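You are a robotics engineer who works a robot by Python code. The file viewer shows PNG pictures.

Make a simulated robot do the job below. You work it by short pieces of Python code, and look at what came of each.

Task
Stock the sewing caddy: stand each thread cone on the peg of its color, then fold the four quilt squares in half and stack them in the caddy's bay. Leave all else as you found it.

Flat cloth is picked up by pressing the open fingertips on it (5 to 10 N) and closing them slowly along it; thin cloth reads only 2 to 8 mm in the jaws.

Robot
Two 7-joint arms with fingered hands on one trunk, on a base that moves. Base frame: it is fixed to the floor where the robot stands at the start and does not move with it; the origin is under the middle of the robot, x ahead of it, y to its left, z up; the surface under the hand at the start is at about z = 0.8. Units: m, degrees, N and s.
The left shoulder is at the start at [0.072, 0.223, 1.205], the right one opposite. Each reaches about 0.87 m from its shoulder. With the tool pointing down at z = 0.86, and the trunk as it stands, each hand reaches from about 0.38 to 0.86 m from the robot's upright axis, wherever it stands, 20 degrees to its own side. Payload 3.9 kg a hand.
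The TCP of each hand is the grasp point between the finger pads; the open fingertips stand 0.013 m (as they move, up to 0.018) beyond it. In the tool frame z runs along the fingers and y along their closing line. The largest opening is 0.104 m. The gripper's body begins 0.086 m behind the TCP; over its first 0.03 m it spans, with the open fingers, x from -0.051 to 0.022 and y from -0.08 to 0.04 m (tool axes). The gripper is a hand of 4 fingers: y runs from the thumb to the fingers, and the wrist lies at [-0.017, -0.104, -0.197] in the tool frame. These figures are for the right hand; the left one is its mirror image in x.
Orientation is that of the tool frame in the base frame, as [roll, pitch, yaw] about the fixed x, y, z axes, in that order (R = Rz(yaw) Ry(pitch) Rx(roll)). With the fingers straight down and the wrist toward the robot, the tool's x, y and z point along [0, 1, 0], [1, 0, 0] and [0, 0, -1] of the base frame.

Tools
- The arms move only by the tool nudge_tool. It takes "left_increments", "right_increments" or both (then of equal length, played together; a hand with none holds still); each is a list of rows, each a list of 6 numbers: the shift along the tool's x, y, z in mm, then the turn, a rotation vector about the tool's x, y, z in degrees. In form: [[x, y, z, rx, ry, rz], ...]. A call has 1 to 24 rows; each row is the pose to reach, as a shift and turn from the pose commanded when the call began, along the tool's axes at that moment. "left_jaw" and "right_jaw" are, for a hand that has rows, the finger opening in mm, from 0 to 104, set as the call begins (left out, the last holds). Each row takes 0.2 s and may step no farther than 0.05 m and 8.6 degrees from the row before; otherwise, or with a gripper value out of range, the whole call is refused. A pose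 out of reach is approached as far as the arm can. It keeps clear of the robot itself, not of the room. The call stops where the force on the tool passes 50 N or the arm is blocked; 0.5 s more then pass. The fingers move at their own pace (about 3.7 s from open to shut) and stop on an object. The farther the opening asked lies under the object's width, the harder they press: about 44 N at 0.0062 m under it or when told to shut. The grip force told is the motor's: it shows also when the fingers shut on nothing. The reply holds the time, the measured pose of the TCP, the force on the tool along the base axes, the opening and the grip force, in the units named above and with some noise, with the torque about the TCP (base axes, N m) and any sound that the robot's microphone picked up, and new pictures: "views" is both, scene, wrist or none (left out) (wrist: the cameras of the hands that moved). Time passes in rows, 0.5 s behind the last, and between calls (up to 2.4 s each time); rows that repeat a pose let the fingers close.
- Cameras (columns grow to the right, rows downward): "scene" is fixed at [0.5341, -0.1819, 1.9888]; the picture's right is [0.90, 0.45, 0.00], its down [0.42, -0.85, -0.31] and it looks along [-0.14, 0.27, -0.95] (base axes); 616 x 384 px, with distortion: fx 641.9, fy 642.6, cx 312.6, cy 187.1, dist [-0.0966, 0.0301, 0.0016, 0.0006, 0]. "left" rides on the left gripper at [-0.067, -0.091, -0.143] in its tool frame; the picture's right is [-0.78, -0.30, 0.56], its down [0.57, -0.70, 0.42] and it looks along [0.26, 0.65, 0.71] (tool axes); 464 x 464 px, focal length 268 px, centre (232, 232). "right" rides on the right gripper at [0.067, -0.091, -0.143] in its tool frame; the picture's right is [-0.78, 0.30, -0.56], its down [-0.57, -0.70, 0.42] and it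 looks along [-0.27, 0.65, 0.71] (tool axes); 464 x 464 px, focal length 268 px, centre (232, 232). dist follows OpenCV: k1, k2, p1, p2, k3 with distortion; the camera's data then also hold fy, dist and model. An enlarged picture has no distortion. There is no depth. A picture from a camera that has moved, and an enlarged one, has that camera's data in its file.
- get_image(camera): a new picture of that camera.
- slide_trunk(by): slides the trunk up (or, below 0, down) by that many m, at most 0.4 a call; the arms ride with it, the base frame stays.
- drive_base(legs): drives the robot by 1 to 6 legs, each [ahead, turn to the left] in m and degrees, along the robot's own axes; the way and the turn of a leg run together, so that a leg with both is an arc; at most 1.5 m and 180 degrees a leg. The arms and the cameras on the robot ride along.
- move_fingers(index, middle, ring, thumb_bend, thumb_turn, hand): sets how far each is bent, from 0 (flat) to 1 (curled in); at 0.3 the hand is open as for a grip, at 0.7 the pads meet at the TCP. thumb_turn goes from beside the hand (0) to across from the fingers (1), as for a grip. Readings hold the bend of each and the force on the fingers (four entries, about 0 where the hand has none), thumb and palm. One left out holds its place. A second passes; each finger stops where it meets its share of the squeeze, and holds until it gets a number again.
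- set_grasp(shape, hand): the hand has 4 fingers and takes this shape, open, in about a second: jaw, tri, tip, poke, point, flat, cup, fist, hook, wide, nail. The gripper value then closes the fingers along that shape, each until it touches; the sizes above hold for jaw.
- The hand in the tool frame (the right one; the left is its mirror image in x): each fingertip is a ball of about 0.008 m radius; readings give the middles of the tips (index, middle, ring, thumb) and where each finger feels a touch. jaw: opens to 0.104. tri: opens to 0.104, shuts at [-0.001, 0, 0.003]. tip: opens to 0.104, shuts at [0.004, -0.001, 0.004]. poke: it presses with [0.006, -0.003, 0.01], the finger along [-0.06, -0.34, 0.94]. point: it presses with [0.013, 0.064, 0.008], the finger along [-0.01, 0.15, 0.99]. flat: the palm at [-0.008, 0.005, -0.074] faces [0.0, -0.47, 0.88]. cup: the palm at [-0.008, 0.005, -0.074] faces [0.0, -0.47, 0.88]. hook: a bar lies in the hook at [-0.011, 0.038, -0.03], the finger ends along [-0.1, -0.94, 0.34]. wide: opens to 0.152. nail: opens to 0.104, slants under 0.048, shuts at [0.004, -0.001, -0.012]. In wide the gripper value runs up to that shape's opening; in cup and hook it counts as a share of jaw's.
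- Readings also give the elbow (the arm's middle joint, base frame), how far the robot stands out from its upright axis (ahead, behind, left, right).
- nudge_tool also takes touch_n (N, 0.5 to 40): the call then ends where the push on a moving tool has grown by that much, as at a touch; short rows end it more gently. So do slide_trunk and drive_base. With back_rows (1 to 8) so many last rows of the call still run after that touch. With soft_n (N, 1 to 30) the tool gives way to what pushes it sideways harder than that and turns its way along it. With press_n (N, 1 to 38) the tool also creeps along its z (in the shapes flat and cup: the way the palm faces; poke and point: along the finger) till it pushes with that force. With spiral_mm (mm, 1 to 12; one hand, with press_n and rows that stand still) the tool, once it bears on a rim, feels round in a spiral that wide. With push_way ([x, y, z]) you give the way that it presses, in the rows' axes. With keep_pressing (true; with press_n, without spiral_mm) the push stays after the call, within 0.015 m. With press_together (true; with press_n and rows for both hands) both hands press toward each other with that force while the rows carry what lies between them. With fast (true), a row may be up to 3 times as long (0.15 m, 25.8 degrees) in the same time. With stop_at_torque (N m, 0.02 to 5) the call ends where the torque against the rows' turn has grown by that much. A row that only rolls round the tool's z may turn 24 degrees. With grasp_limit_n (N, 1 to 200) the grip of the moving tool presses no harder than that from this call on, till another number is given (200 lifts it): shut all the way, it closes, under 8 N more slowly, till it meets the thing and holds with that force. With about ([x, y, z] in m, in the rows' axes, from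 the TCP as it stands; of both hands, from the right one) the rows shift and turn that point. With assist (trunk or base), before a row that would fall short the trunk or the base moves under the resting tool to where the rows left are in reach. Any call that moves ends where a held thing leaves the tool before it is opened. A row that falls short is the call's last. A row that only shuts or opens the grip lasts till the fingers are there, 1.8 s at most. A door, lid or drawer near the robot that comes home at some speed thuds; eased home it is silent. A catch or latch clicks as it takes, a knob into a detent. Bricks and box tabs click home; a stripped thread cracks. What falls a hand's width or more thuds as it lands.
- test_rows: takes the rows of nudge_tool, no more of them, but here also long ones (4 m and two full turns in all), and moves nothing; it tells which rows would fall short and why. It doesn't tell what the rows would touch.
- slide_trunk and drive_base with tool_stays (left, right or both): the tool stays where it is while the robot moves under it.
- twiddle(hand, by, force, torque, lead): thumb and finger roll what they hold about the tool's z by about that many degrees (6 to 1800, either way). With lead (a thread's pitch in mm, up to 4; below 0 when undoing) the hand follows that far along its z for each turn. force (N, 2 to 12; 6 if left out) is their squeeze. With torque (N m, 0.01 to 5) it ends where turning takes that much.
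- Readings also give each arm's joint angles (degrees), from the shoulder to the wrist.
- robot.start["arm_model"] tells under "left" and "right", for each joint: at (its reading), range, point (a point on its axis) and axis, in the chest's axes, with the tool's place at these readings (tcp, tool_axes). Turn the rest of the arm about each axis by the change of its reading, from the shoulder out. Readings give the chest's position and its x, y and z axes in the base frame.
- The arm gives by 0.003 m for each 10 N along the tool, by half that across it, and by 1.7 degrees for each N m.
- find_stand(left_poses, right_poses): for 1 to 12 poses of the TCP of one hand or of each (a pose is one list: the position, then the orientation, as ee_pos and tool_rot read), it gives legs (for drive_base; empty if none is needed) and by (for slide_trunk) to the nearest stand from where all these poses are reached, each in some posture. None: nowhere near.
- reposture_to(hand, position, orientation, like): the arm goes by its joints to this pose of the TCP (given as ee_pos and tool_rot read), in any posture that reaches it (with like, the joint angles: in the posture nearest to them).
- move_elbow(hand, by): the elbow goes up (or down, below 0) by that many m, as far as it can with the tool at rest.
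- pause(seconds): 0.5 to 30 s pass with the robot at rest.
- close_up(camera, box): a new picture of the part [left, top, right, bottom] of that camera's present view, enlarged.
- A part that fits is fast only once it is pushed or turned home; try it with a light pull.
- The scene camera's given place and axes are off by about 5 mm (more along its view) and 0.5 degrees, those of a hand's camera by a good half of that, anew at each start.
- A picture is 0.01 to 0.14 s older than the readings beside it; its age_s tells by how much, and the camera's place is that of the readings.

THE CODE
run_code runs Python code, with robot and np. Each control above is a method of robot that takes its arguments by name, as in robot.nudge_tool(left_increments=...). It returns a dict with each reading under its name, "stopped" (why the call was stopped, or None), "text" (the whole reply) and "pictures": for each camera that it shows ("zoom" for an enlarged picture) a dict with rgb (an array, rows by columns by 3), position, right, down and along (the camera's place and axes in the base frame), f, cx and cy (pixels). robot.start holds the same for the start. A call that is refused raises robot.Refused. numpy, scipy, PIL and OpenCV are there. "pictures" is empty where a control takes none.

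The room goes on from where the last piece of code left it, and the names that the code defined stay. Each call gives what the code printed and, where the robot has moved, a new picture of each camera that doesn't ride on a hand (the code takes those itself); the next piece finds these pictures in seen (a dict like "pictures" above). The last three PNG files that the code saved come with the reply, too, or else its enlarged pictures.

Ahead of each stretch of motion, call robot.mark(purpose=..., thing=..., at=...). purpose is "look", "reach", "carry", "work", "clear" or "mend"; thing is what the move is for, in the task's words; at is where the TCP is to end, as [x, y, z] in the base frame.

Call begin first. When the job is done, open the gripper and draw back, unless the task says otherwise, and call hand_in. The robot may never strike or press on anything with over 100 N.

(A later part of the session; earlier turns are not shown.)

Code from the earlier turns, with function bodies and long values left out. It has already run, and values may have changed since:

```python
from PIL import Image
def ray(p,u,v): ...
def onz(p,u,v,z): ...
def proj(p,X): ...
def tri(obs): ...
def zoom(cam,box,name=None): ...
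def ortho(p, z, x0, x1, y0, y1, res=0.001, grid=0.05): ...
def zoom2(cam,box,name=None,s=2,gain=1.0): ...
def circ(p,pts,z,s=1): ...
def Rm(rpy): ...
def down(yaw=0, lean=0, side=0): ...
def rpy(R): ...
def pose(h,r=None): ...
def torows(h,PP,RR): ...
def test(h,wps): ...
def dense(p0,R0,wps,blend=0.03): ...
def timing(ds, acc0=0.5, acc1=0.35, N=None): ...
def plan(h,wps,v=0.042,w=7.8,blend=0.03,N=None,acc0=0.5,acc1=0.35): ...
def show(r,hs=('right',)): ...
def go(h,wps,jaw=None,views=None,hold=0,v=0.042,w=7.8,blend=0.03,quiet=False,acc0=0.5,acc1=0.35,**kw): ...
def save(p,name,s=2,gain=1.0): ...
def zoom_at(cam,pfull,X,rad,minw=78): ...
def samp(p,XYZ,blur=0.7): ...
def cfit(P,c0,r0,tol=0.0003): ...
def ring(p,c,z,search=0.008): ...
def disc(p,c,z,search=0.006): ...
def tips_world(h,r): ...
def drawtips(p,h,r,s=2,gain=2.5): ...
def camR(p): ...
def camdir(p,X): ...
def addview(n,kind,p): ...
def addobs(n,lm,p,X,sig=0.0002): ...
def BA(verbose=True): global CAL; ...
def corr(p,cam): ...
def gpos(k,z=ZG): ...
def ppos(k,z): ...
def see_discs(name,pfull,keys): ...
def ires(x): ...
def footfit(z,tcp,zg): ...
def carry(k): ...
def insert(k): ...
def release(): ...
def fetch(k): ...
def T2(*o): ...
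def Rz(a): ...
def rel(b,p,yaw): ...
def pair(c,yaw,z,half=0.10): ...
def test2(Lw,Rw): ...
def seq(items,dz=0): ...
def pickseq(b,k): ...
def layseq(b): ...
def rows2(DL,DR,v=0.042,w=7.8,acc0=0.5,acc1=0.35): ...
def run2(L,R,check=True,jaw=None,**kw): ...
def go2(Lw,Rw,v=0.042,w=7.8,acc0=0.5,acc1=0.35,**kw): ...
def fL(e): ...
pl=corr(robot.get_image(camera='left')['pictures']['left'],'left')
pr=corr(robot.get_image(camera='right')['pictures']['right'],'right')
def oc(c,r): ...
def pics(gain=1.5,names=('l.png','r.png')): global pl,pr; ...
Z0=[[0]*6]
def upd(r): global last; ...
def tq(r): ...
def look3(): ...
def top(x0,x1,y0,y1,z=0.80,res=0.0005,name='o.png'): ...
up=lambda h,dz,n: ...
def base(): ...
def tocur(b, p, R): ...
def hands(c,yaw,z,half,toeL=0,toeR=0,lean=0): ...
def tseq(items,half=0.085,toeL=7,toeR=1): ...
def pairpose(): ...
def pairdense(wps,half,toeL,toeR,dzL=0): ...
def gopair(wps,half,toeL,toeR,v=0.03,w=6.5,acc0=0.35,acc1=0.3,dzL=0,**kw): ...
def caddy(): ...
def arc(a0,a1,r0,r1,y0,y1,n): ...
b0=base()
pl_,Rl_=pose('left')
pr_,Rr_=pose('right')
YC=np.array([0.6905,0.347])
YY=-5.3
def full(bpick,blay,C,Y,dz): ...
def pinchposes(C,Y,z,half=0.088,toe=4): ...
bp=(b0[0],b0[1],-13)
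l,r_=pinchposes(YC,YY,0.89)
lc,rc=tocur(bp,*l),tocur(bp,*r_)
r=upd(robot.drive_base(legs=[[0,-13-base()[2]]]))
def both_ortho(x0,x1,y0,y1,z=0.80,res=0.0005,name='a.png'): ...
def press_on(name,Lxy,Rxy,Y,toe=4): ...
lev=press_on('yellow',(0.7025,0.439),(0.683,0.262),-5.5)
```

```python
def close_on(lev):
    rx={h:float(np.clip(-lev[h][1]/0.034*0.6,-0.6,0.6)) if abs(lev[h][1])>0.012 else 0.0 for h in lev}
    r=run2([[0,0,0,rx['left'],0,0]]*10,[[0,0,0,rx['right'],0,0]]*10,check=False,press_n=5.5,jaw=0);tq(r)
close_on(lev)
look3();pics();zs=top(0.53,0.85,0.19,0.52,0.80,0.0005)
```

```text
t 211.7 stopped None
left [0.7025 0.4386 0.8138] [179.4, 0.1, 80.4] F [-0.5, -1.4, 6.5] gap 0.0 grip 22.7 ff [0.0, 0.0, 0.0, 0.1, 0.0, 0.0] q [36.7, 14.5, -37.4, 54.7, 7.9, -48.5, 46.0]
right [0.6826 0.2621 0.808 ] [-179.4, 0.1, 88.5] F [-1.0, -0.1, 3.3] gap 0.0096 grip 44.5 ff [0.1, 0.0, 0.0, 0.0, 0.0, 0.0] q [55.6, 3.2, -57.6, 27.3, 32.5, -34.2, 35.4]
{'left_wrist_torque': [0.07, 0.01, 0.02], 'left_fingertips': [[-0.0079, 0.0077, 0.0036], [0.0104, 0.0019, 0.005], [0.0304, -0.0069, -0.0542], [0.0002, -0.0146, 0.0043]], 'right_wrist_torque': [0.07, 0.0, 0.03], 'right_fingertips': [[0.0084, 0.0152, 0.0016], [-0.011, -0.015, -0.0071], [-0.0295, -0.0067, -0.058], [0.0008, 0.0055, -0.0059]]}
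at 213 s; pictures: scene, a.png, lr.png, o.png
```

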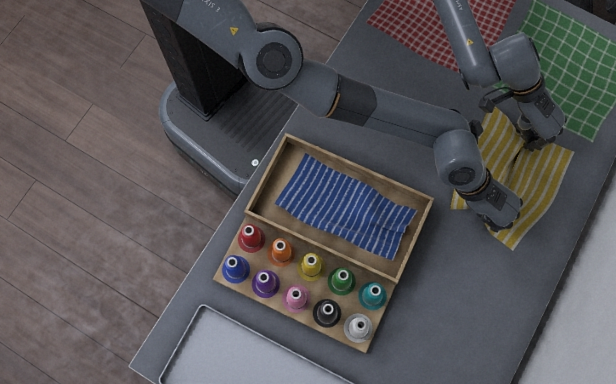

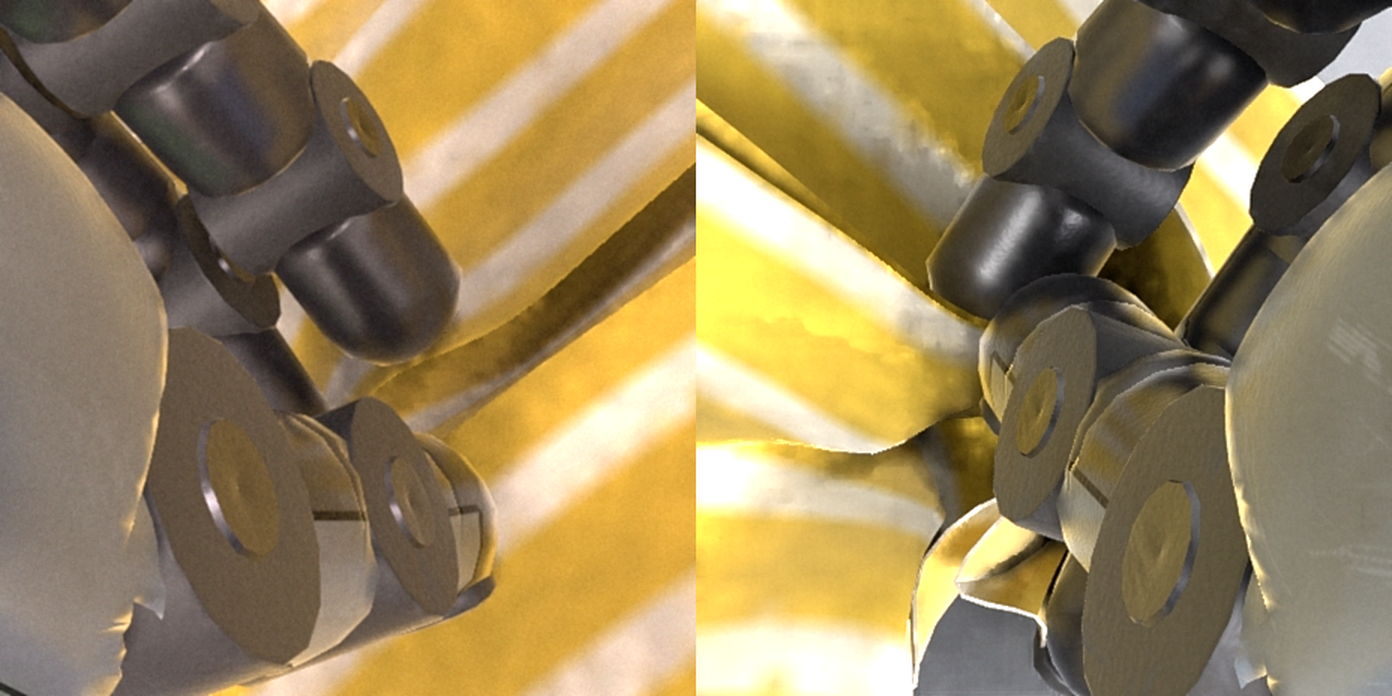

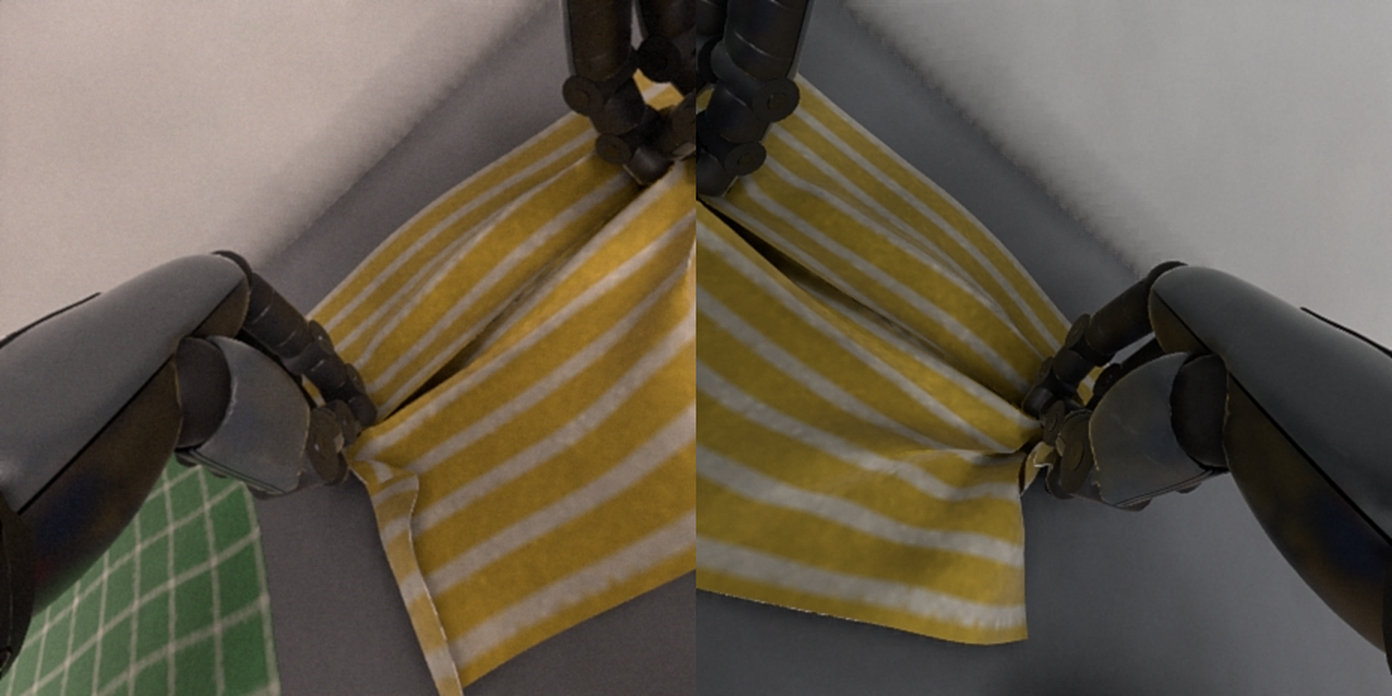

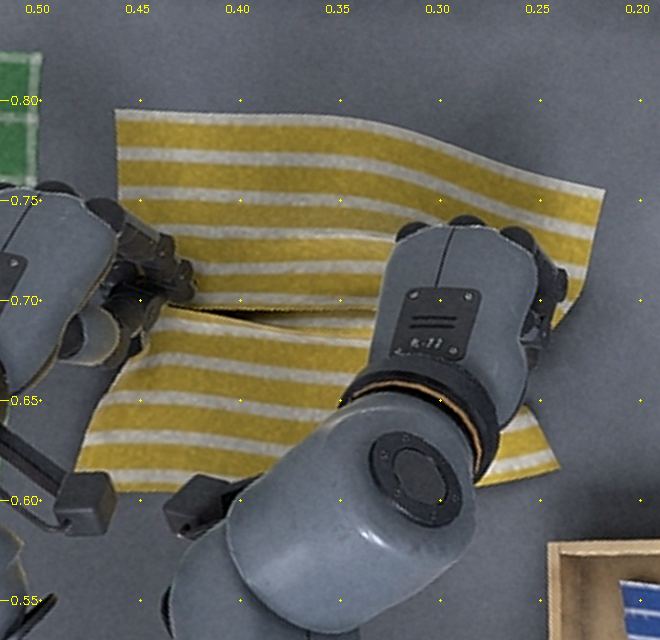

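```python
c,yaw,half=pairpose();print(c,yaw,half)
robot.mark(purpose='work',thing='yellow quilt square',at=[0.66,0.27,0.94])
r=gopair([(c+[-0.002,0,0.04],yaw,0.02),(np.r_[c[:2]+[-0.02,0.008],0.94],yaw-3)],half-0.004,4,4,v=0.02);tq(r)
look3();pics();zoom2('scene',[400,40,600,260],'z.png',gain=1.4);
```

```text
[0.6925 0.3503 0.8109] -6.432811055146721 0.08880914930343607
rows 9
t 215.3 stopped None
left [0.6866 0.443  0.9349] [-179.9, -0.1, 76.8] F [-0.2, -0.2, 0.2] gap 0.0044 grip 3.1 ff [0.1, 0.0, 0.0, 0.0, 0.0, 0.0] q [34.4, 21.4, -31.3, 80.9, 14.0, -69.0, 37.9]
right [0.6598 0.274  0.9378] [-179.7, -0.3, 84.8] F [-0.1, -0.3, -0.2] gap 0.0015 grip 43.6 ff [0.0, 0.1, 0.0, 0.0, 0.1, 0.0] q [49.0, 19.4, -49.8, 71.1, 23.9, -63.1, 46.1]
{'left_wrist_torque': [0.05, -0.01, 0.01], 'left_fingertips': [[-0.0072, 0.0042, 0.0038], [0.0106, 0.0024, -0.0004], [0.0301, -0.0051, -0.0633], [0.0002, -0.0077, -0.0007]], 'right_wrist_torque': [0.05, -0.04, 0.01], 'right_fingertips': [[0.008, 0.0132, 0.003], [-0.0113, -0.0156, -0.0064], [-0.0307, -0.0037, -0.065], [0.0012, 0.0098, -0.0074]]}
at 216 s; pictures: scene, a.png, lr.png, z.png
```

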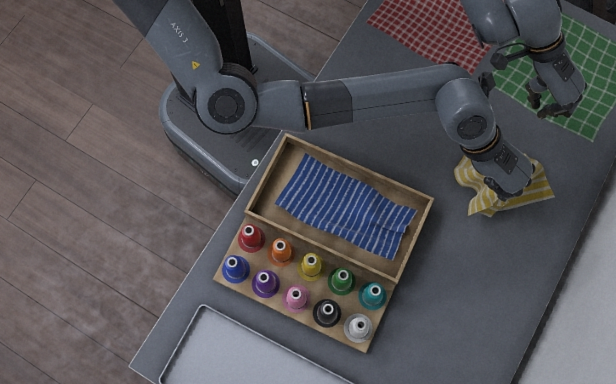

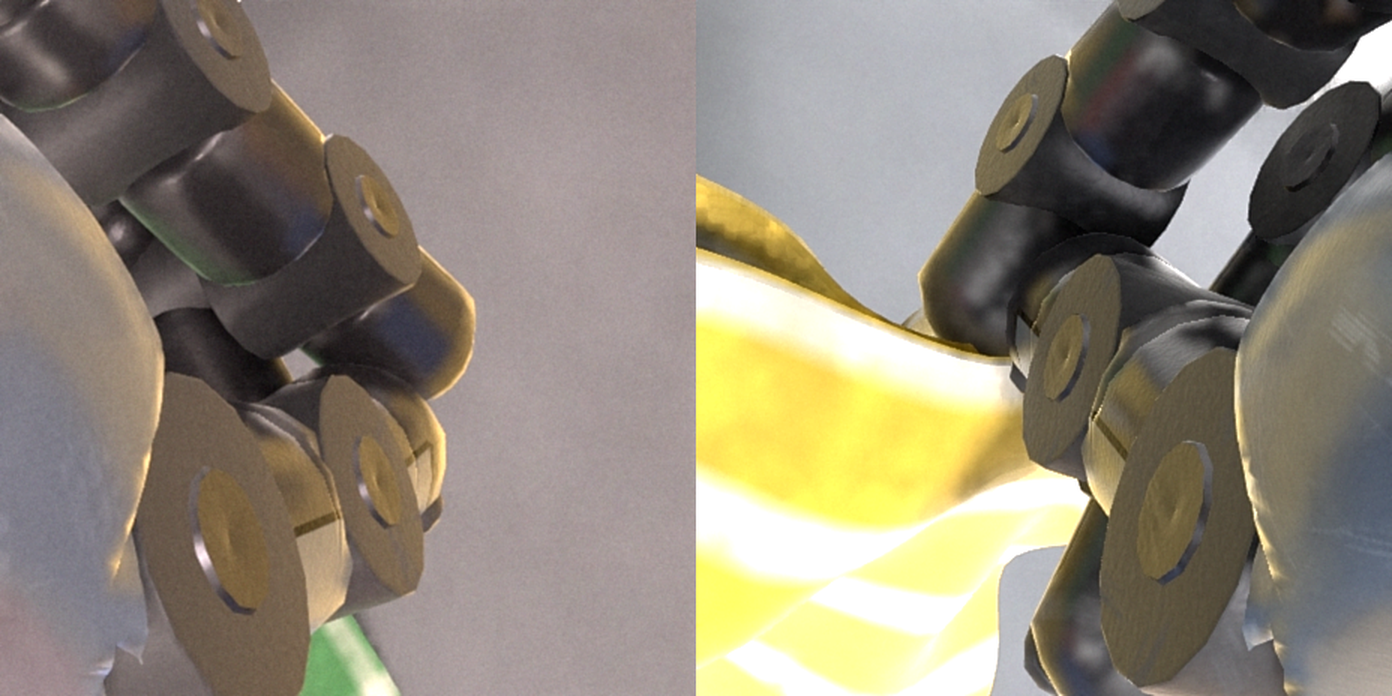

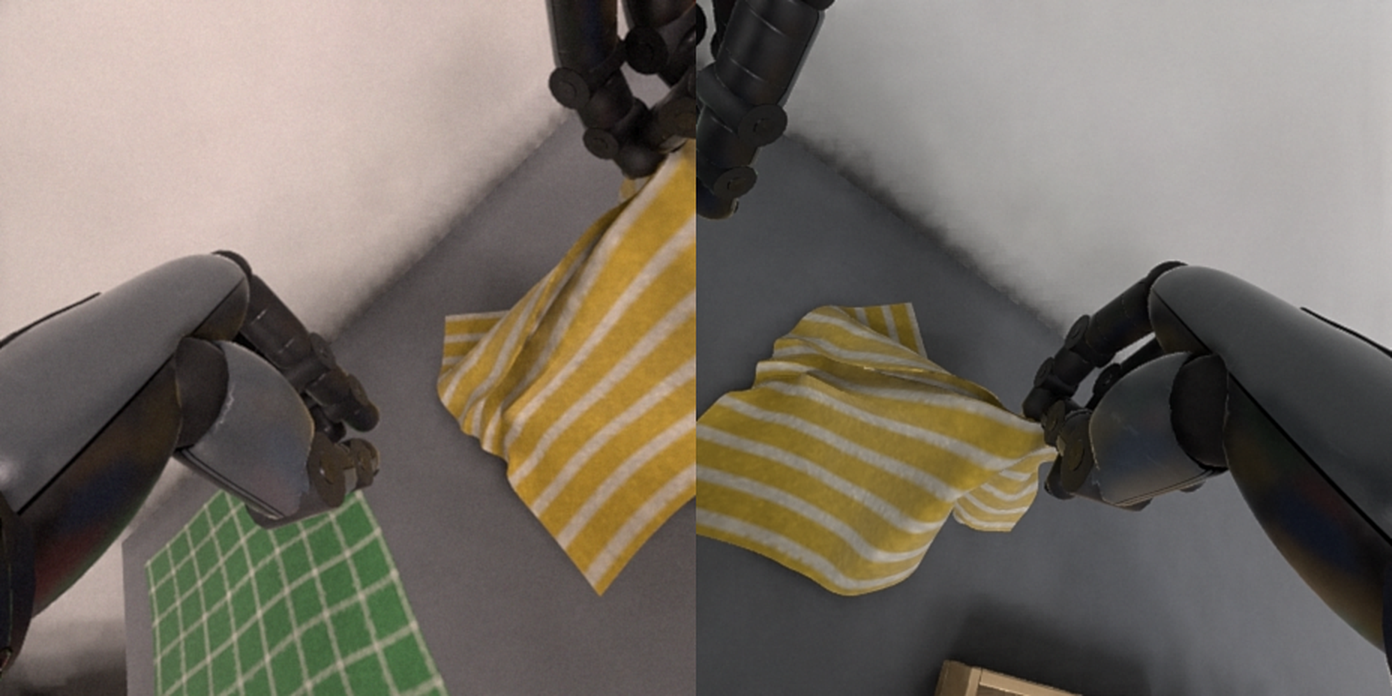

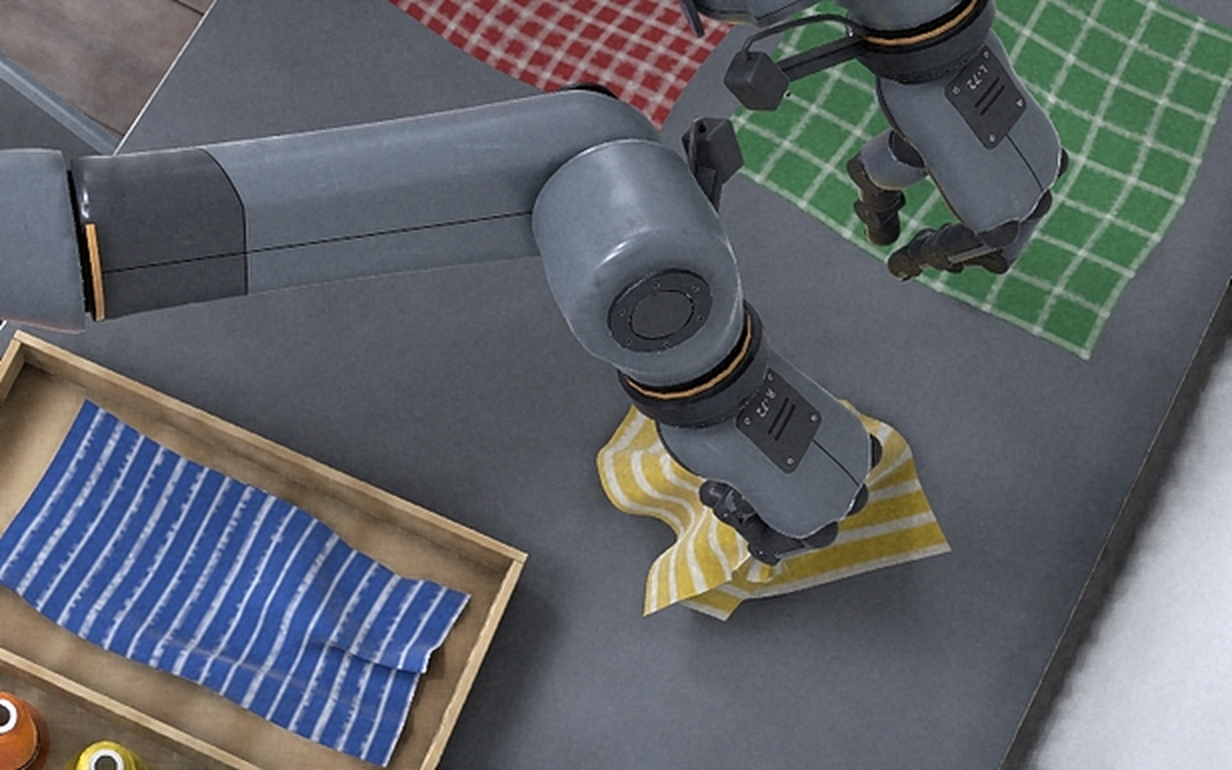

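```python
robot.mark(purpose='mend',thing='yellow quilt square',at=[0.672,0.22,0.83])
pl_,Rl_=pose('left')
r=go2([(pl_+[-0.003,-0.005,-0.005],Rl_),((0.68,0.425,0.915),down(-12))],[((0.666,0.243,0.895),down(-5)),((0.672,0.218,0.828),down(-5))],v=0.016,left_jaw=42.0);tq(r)
pics();zs=top(0.53,0.85,0.15,0.52,0.80,0.0005);both_ortho(0.53,0.85,0.15,0.52,0.80,0.0006)
```

```text
t 218.3 stopped None
left [0.68   0.4248 0.9152] [-179.8, -0.2, 77.8] F [-0.1, -0.3, 0.5] gap 0.0425 grip 0.0 ff [0.0, 0.0, 0.0, 0.1, 0.0, 0.0] q [34.4, 18.7, -33.2, 77.8, 10.9, -67.4, 41.0]
right [0.6714 0.2168 0.8285] [-179.9, 0.1, 84.9] F [-0.3, -0.5, -0.2] gap 0.0015 grip 43.8 ff [0.0, 0.0, 0.0, 0.1, 0.1, 0.0] q [48.2, 14.3, -52.4, 47.2, 25.1, -42.8, 40.2]
{'left_wrist_torque': [0.06, 0.03, 0.01], 'left_fingertips': [[-0.0088, 0.0294, 0.0037], [0.0111, 0.0294, 0.0029], [0.03, -0.0076, -0.0541], [0.0004, -0.0309, 0.0031]], 'right_wrist_torque': [0.07, -0.08, 0.03], 'right_fingertips': [[0.008, 0.0132, 0.003], [-0.0113, -0.0156, -0.0064], [-0.0307, -0.0037, -0.065], [0.0012, 0.0098, -0.0074]]}
at 218 s; pictures: scene, lr.png, o.png, a.png
```

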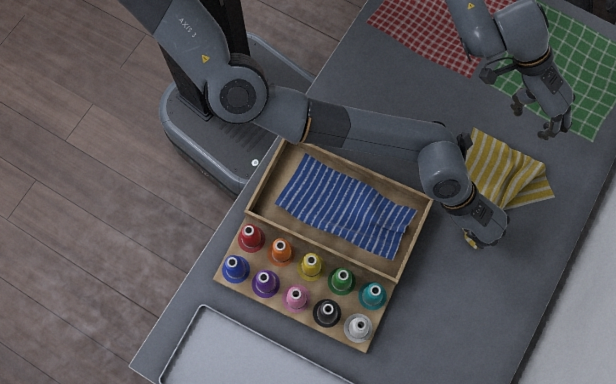

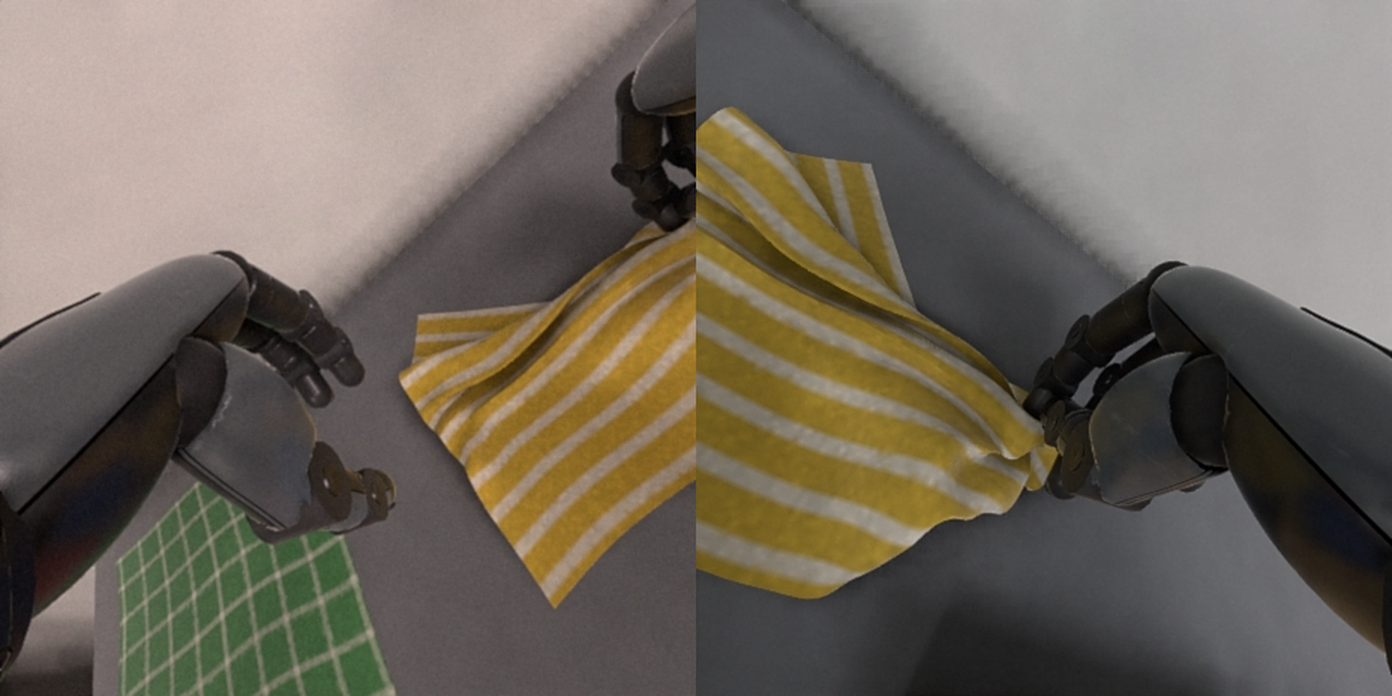

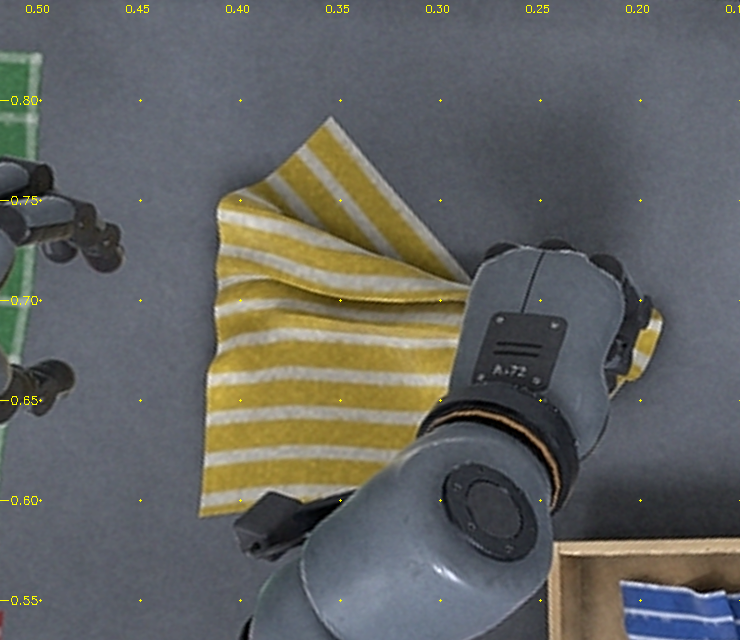

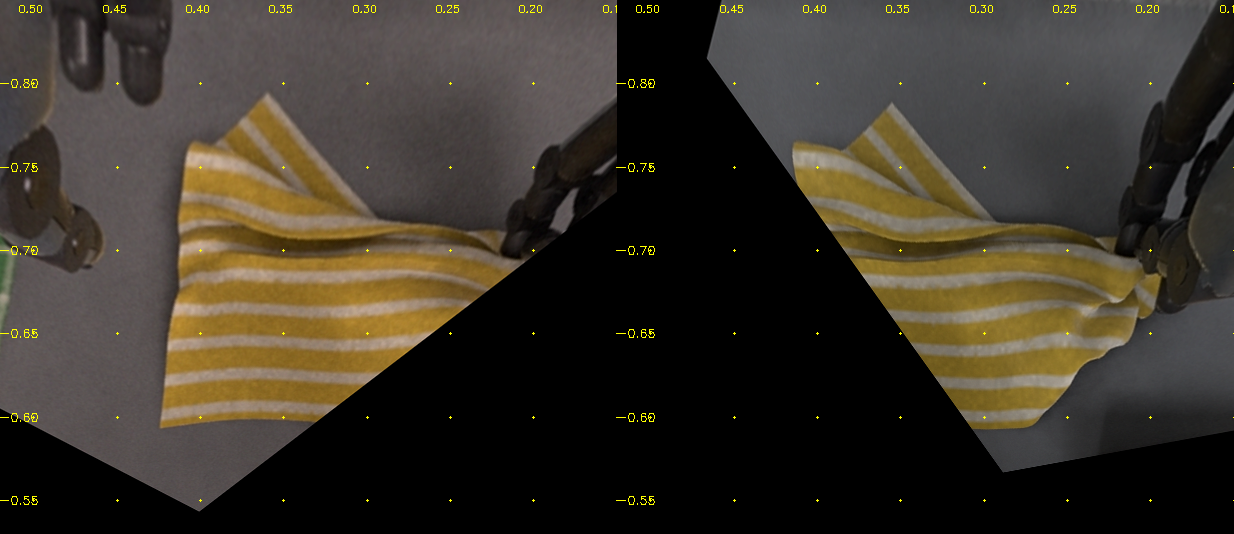

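```python
zl=corr(zoom2('left',[250,190,400,340],'a.png',gain=1.5),'left')
zr=corr(zoom2('right',[0,50,270,320],'b.png',gain=1.6),'right')
zs=corr(zoom('scene',[470,120,570,220]),'scene')
ims=[ortho(p,0.80,0.64,0.80,0.32,0.43,0.00025,0.02) for p in (zs,zl,zr)]
Image.fromarray(np.clip(np.hstack(ims)*1.4,0,255).astype(np.uint8)).save('o.png');print(zl['position'],zr['position'])
```

```text
[0.5755 0.3785 1.0588] [0.5898 0.2959 0.9714]
at 218 s; pictures: a.png, b.png, o.png
```

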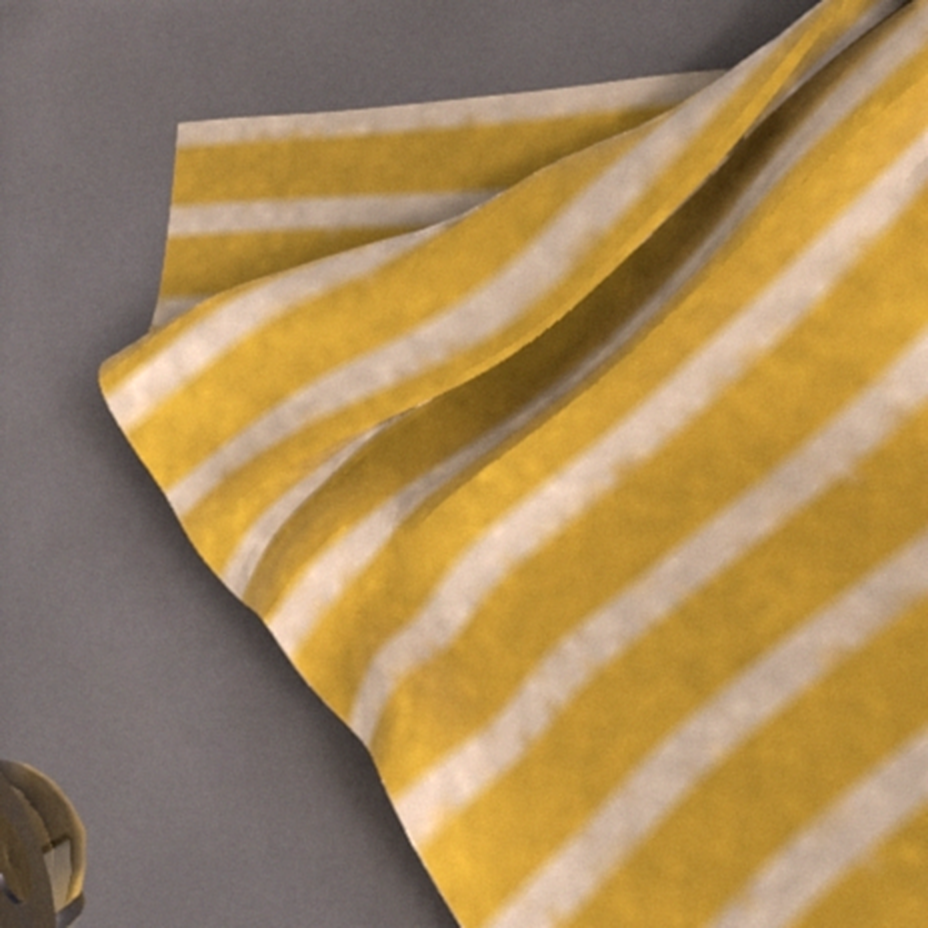

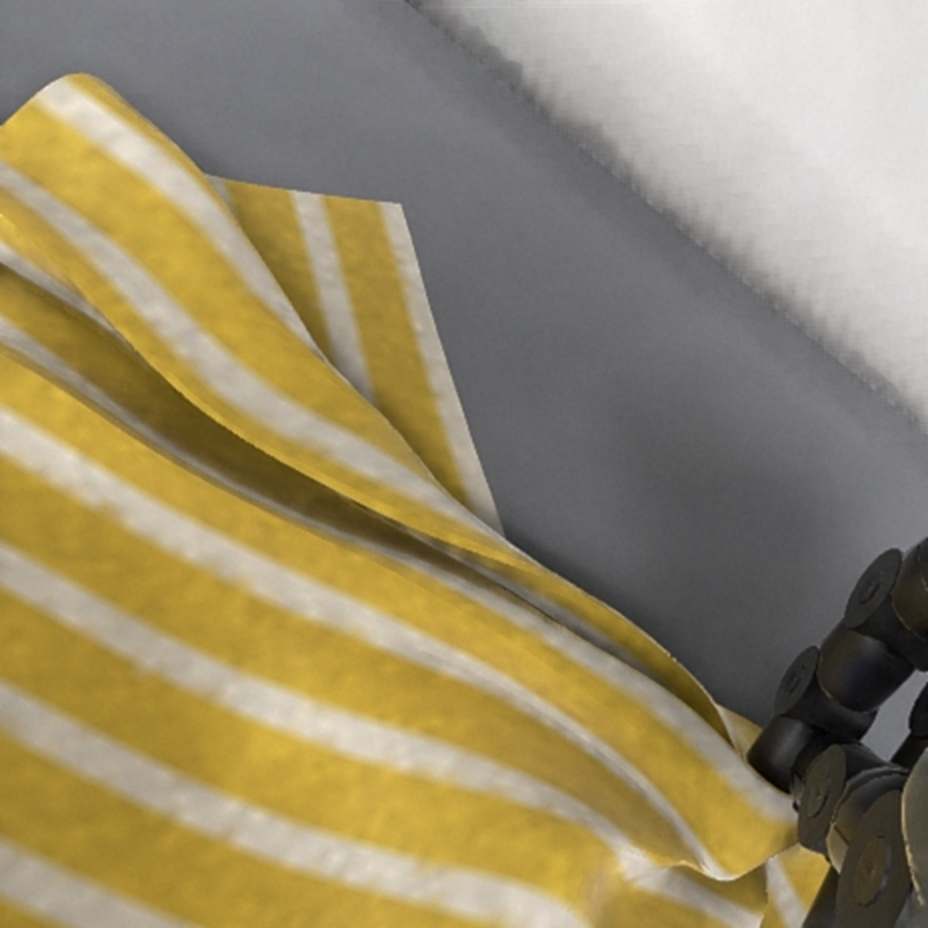

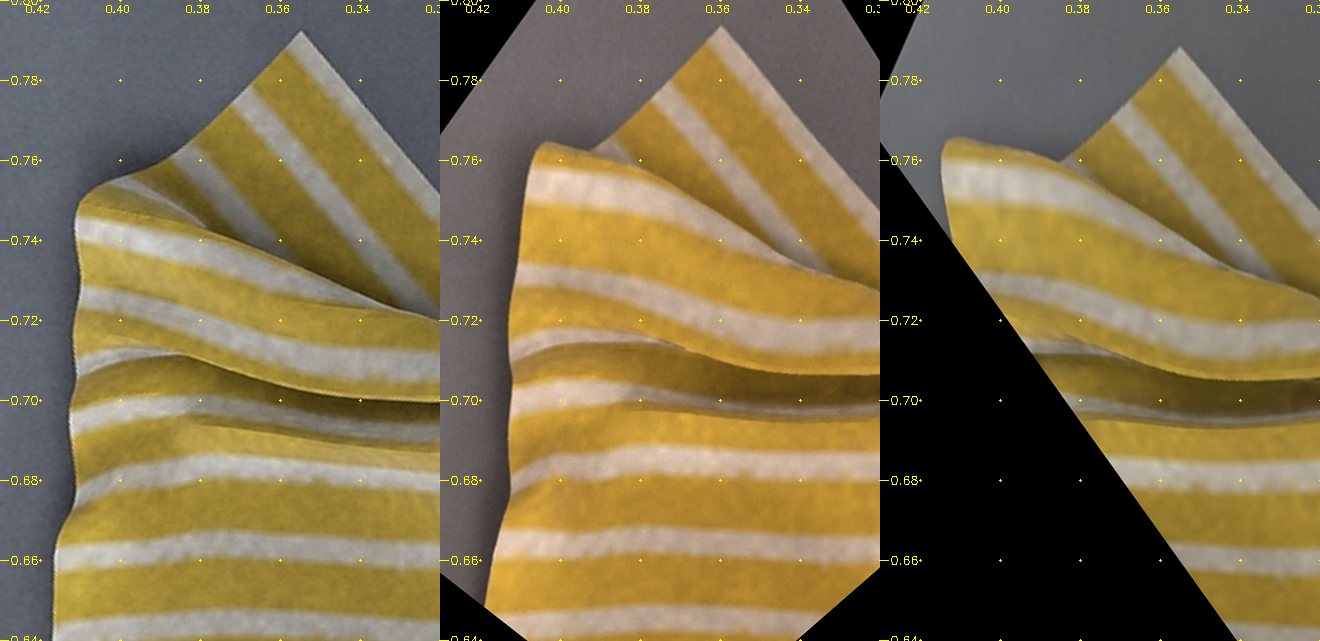

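```python
r=upd(robot.set_grasp(shape='tip',hand='left'));print(r['left_fingertips'])
Rq=down(-14,0);Lp=np.array([0.713,0.386,0.845])
P,RR=plan('left',[(Lp+[-0.008,0.01,0.04],Rq),(Lp,Rq)],v=0.009,w=3);rows=torows('left',P,RR);t=robot.test_rows(left_increments=rows)['text'];print(len(rows),t.split('\n')[0]);assert 'every row' in t
r=upd(robot.nudge_tool(left_increments=rows,left_jaw=36.0));show(r,('left',));tq(r)
zoom2('left',[164,184,364,384],'a.png',gain=1.6);pics()
```

```text
[[-0.0116, 0.0561, 0.0035], [0.0112, -0.0039, -0.0424], [0.03, -0.0076, -0.0541], [0.0006, -0.0588, 0.0007]]
12 every row is in reach
t 222.0 stopped None
left [0.7138 0.3854 0.8455] [179.6, 0.1, 76.0] F [-0.2, -0.4, 0.5] gap 0.0352 grip 0.0 ff [0.0, 0.0, 0.0, 0.0, 0.0, 0.1] q [43.7, 10.1, -37.7, 49.6, 11.0, -49.8, 41.7]
{'left_wrist_torque': [0.07, 0.0, 0.03], 'left_fingertips': [[-0.009, 0.0241, 0.0042], [0.0113, -0.0027, -0.0463], [0.03, -0.0076, -0.0541], [-0.0001, -0.0272, 0.0029]], 'right_wrist_torque': [0.05, -0.06, 0.02], 'right_fingertips': [[0.008, 0.0132, 0.003], [-0.0113, -0.0156, -0.0064], [-0.0307, -0.0037, -0.065], [0.0012, 0.0098, -0.0074]]}
at 222 s; pictures: scene, a.png, lr.png
```

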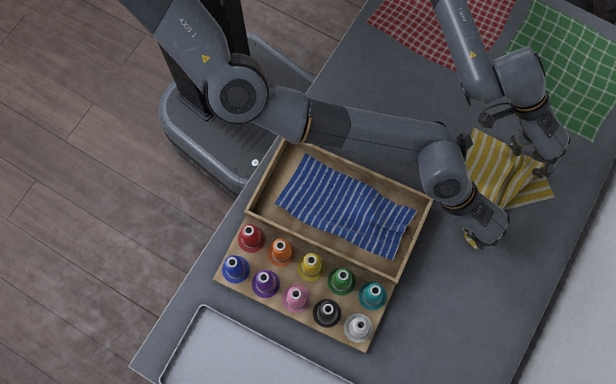

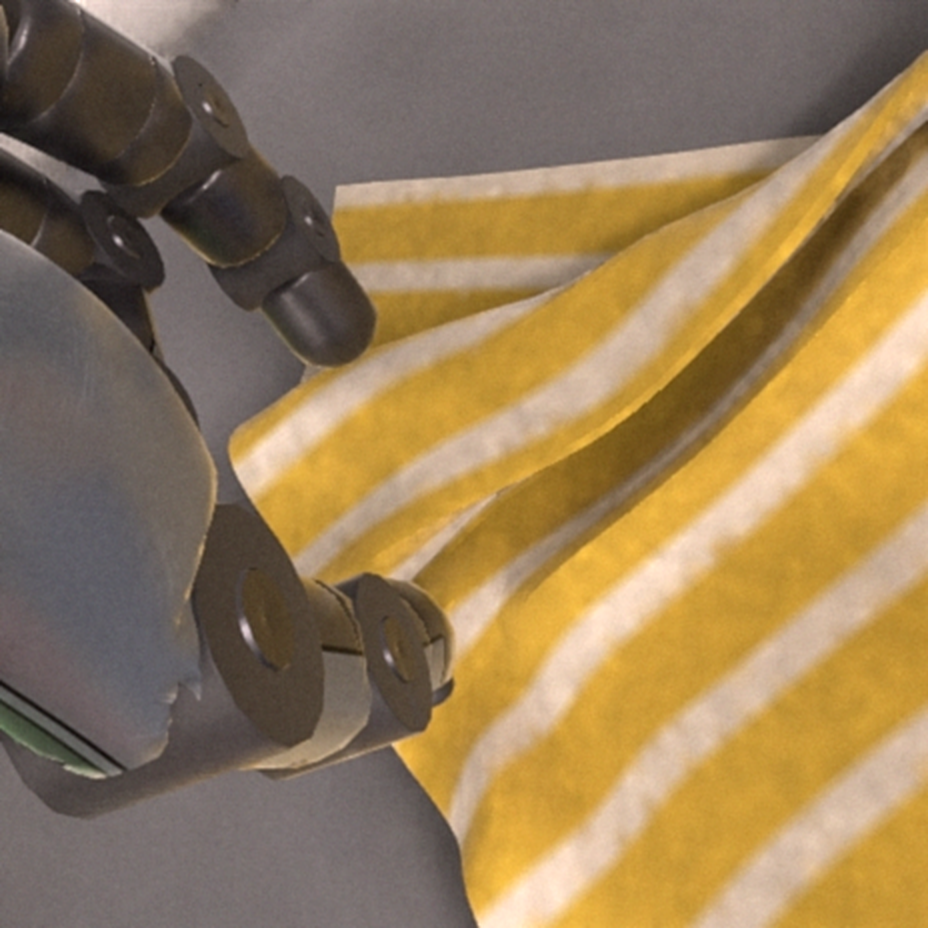

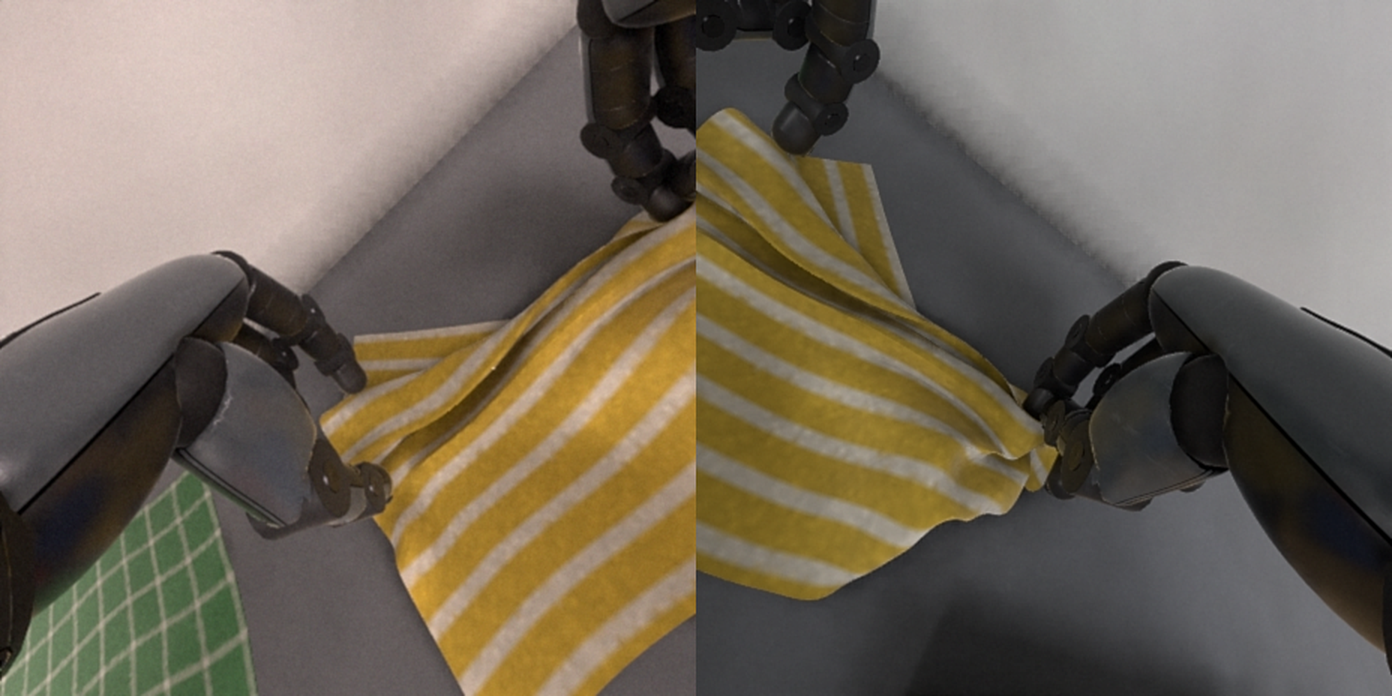

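```python
Rq=down(-8,0);Lp=np.array([0.7105,0.386,0.817])
P,RR=plan('left',[(Lp+[0,0,0.018],Rq,0.005),(Lp,Rq)],v=0.008,w=3);rows=torows('left',P,RR);t=robot.test_rows(left_increments=rows)['text'];print(len(rows),t.split('\n')[0]);assert 'every row' in t
r=upd(robot.nudge_tool(left_increments=rows,left_jaw=32.0));show(r,('left',))
r=upd(robot.nudge_tool(left_increments=Z0*4,press_n=5));show(r,('left',));tq(r)
zoom2('left',[164,184,364,384],'a.png',gain=1.6);zoom2('right',[0,30,200,230],'b.png',gain=1.6);
```

```text
6 every row is in reach
t 223.4 stopped None
left [0.7099 0.3866 0.8168] [-179.8, 0.1, 82.2] F [0.1, -0.4, 0.4] gap 0.0337 grip 0.1 ff [0.0, 0.0, 0.0, 0.0, 0.0, 0.0] q [44.8, 6.5, -38.6, 41.2, 6.2, -47.2, 50.5]
t 224.7 stopped None
left [0.7105 0.3864 0.8139] [179.8, 0.2, 82.2] F [-0.1, 1.2, 6.0] gap 0.0314 grip 0.0 ff [0.0, 0.0, 0.1, 0.0, 0.1, 0.0] q [45.2, 6.1, -38.9, 39.6, 5.8, -45.9, 51.1]
{'left_wrist_torque': [0.02, -0.13, 0.07], 'left_fingertips': [[-0.0088, 0.0229, 0.0043], [0.0105, -0.0038, -0.0461], [0.03, -0.0076, -0.0541], [-0.0002, -0.0246, 0.0034]], 'right_wrist_torque': [0.04, -0.07, 0.01], 'right_fingertips': [[0.008, 0.0132, 0.003], [-0.0113, -0.0156, -0.0064], [-0.0307, -0.0037, -0.065], [0.0012, 0.0098, -0.0074]]}
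at 225 s; pictures: scene, a.png, b.png
```

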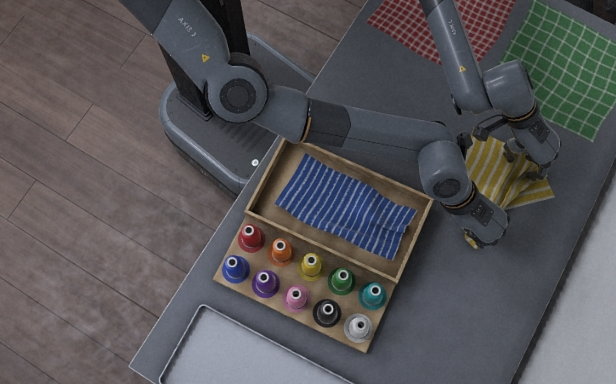

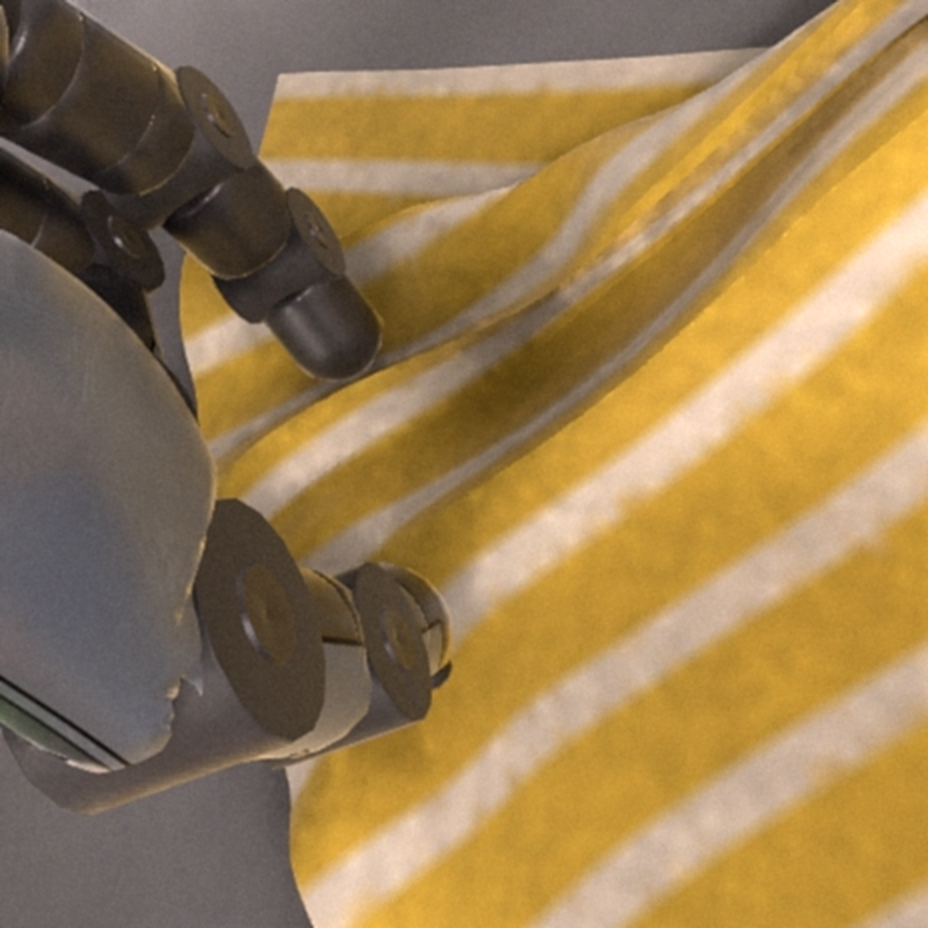

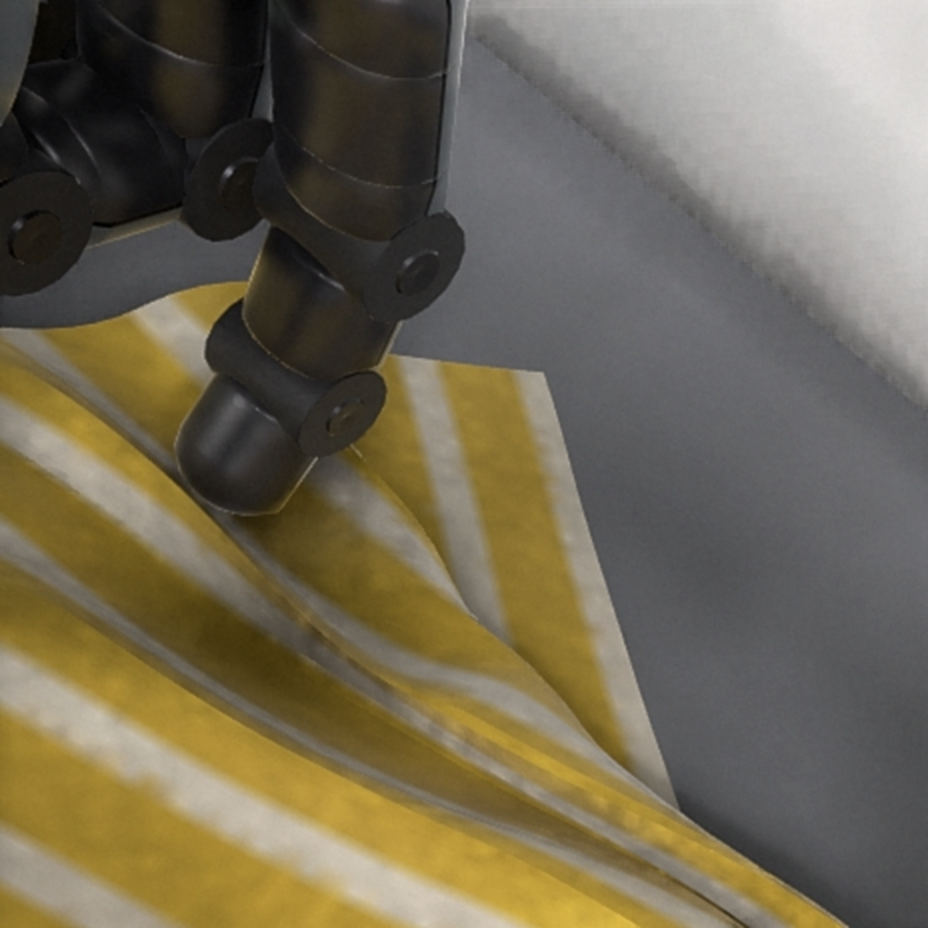

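```python
r=upd(robot.nudge_tool(left_increments=[[0,0,0,-1.2,0,0]]*9,press_n=4.5,left_jaw=0,grasp_limit_n=16));show(r,('left',));tq(r)
zoom2('left',[164,184,364,384],'a.png',gain=1.6);zoom2('right',[0,30,200,230],'b.png',gain=1.6);
```

```text
t 227.2 stopped None
left [0.7098 0.3856 0.8132] [179.0, 0.1, 82.0] F [-1.2, -1.4, 3.8] gap 0.0 grip 16.1 ff [0.0, 0.0, 0.1, 0.1, 0.0, 0.0] q [44.2, 6.4, -39.1, 40.9, 4.4, -45.6, 52.0]
{'left_wrist_torque': [0.1, 0.0, 0.07], 'left_fingertips': [[-0.0077, 0.0021, 0.004], [0.0111, -0.0034, -0.0483], [0.0304, -0.0064, -0.0557], [0.0018, -0.0041, 0.0031]], 'right_wrist_torque': [0.05, -0.05, 0.03], 'right_fingertips': [[0.008, 0.0132, 0.003], [-0.0113, -0.0156, -0.0064], [-0.0307, -0.0037, -0.065], [0.0012, 0.0098, -0.0074]]}
at 228 s; pictures: scene, a.png, b.png
```

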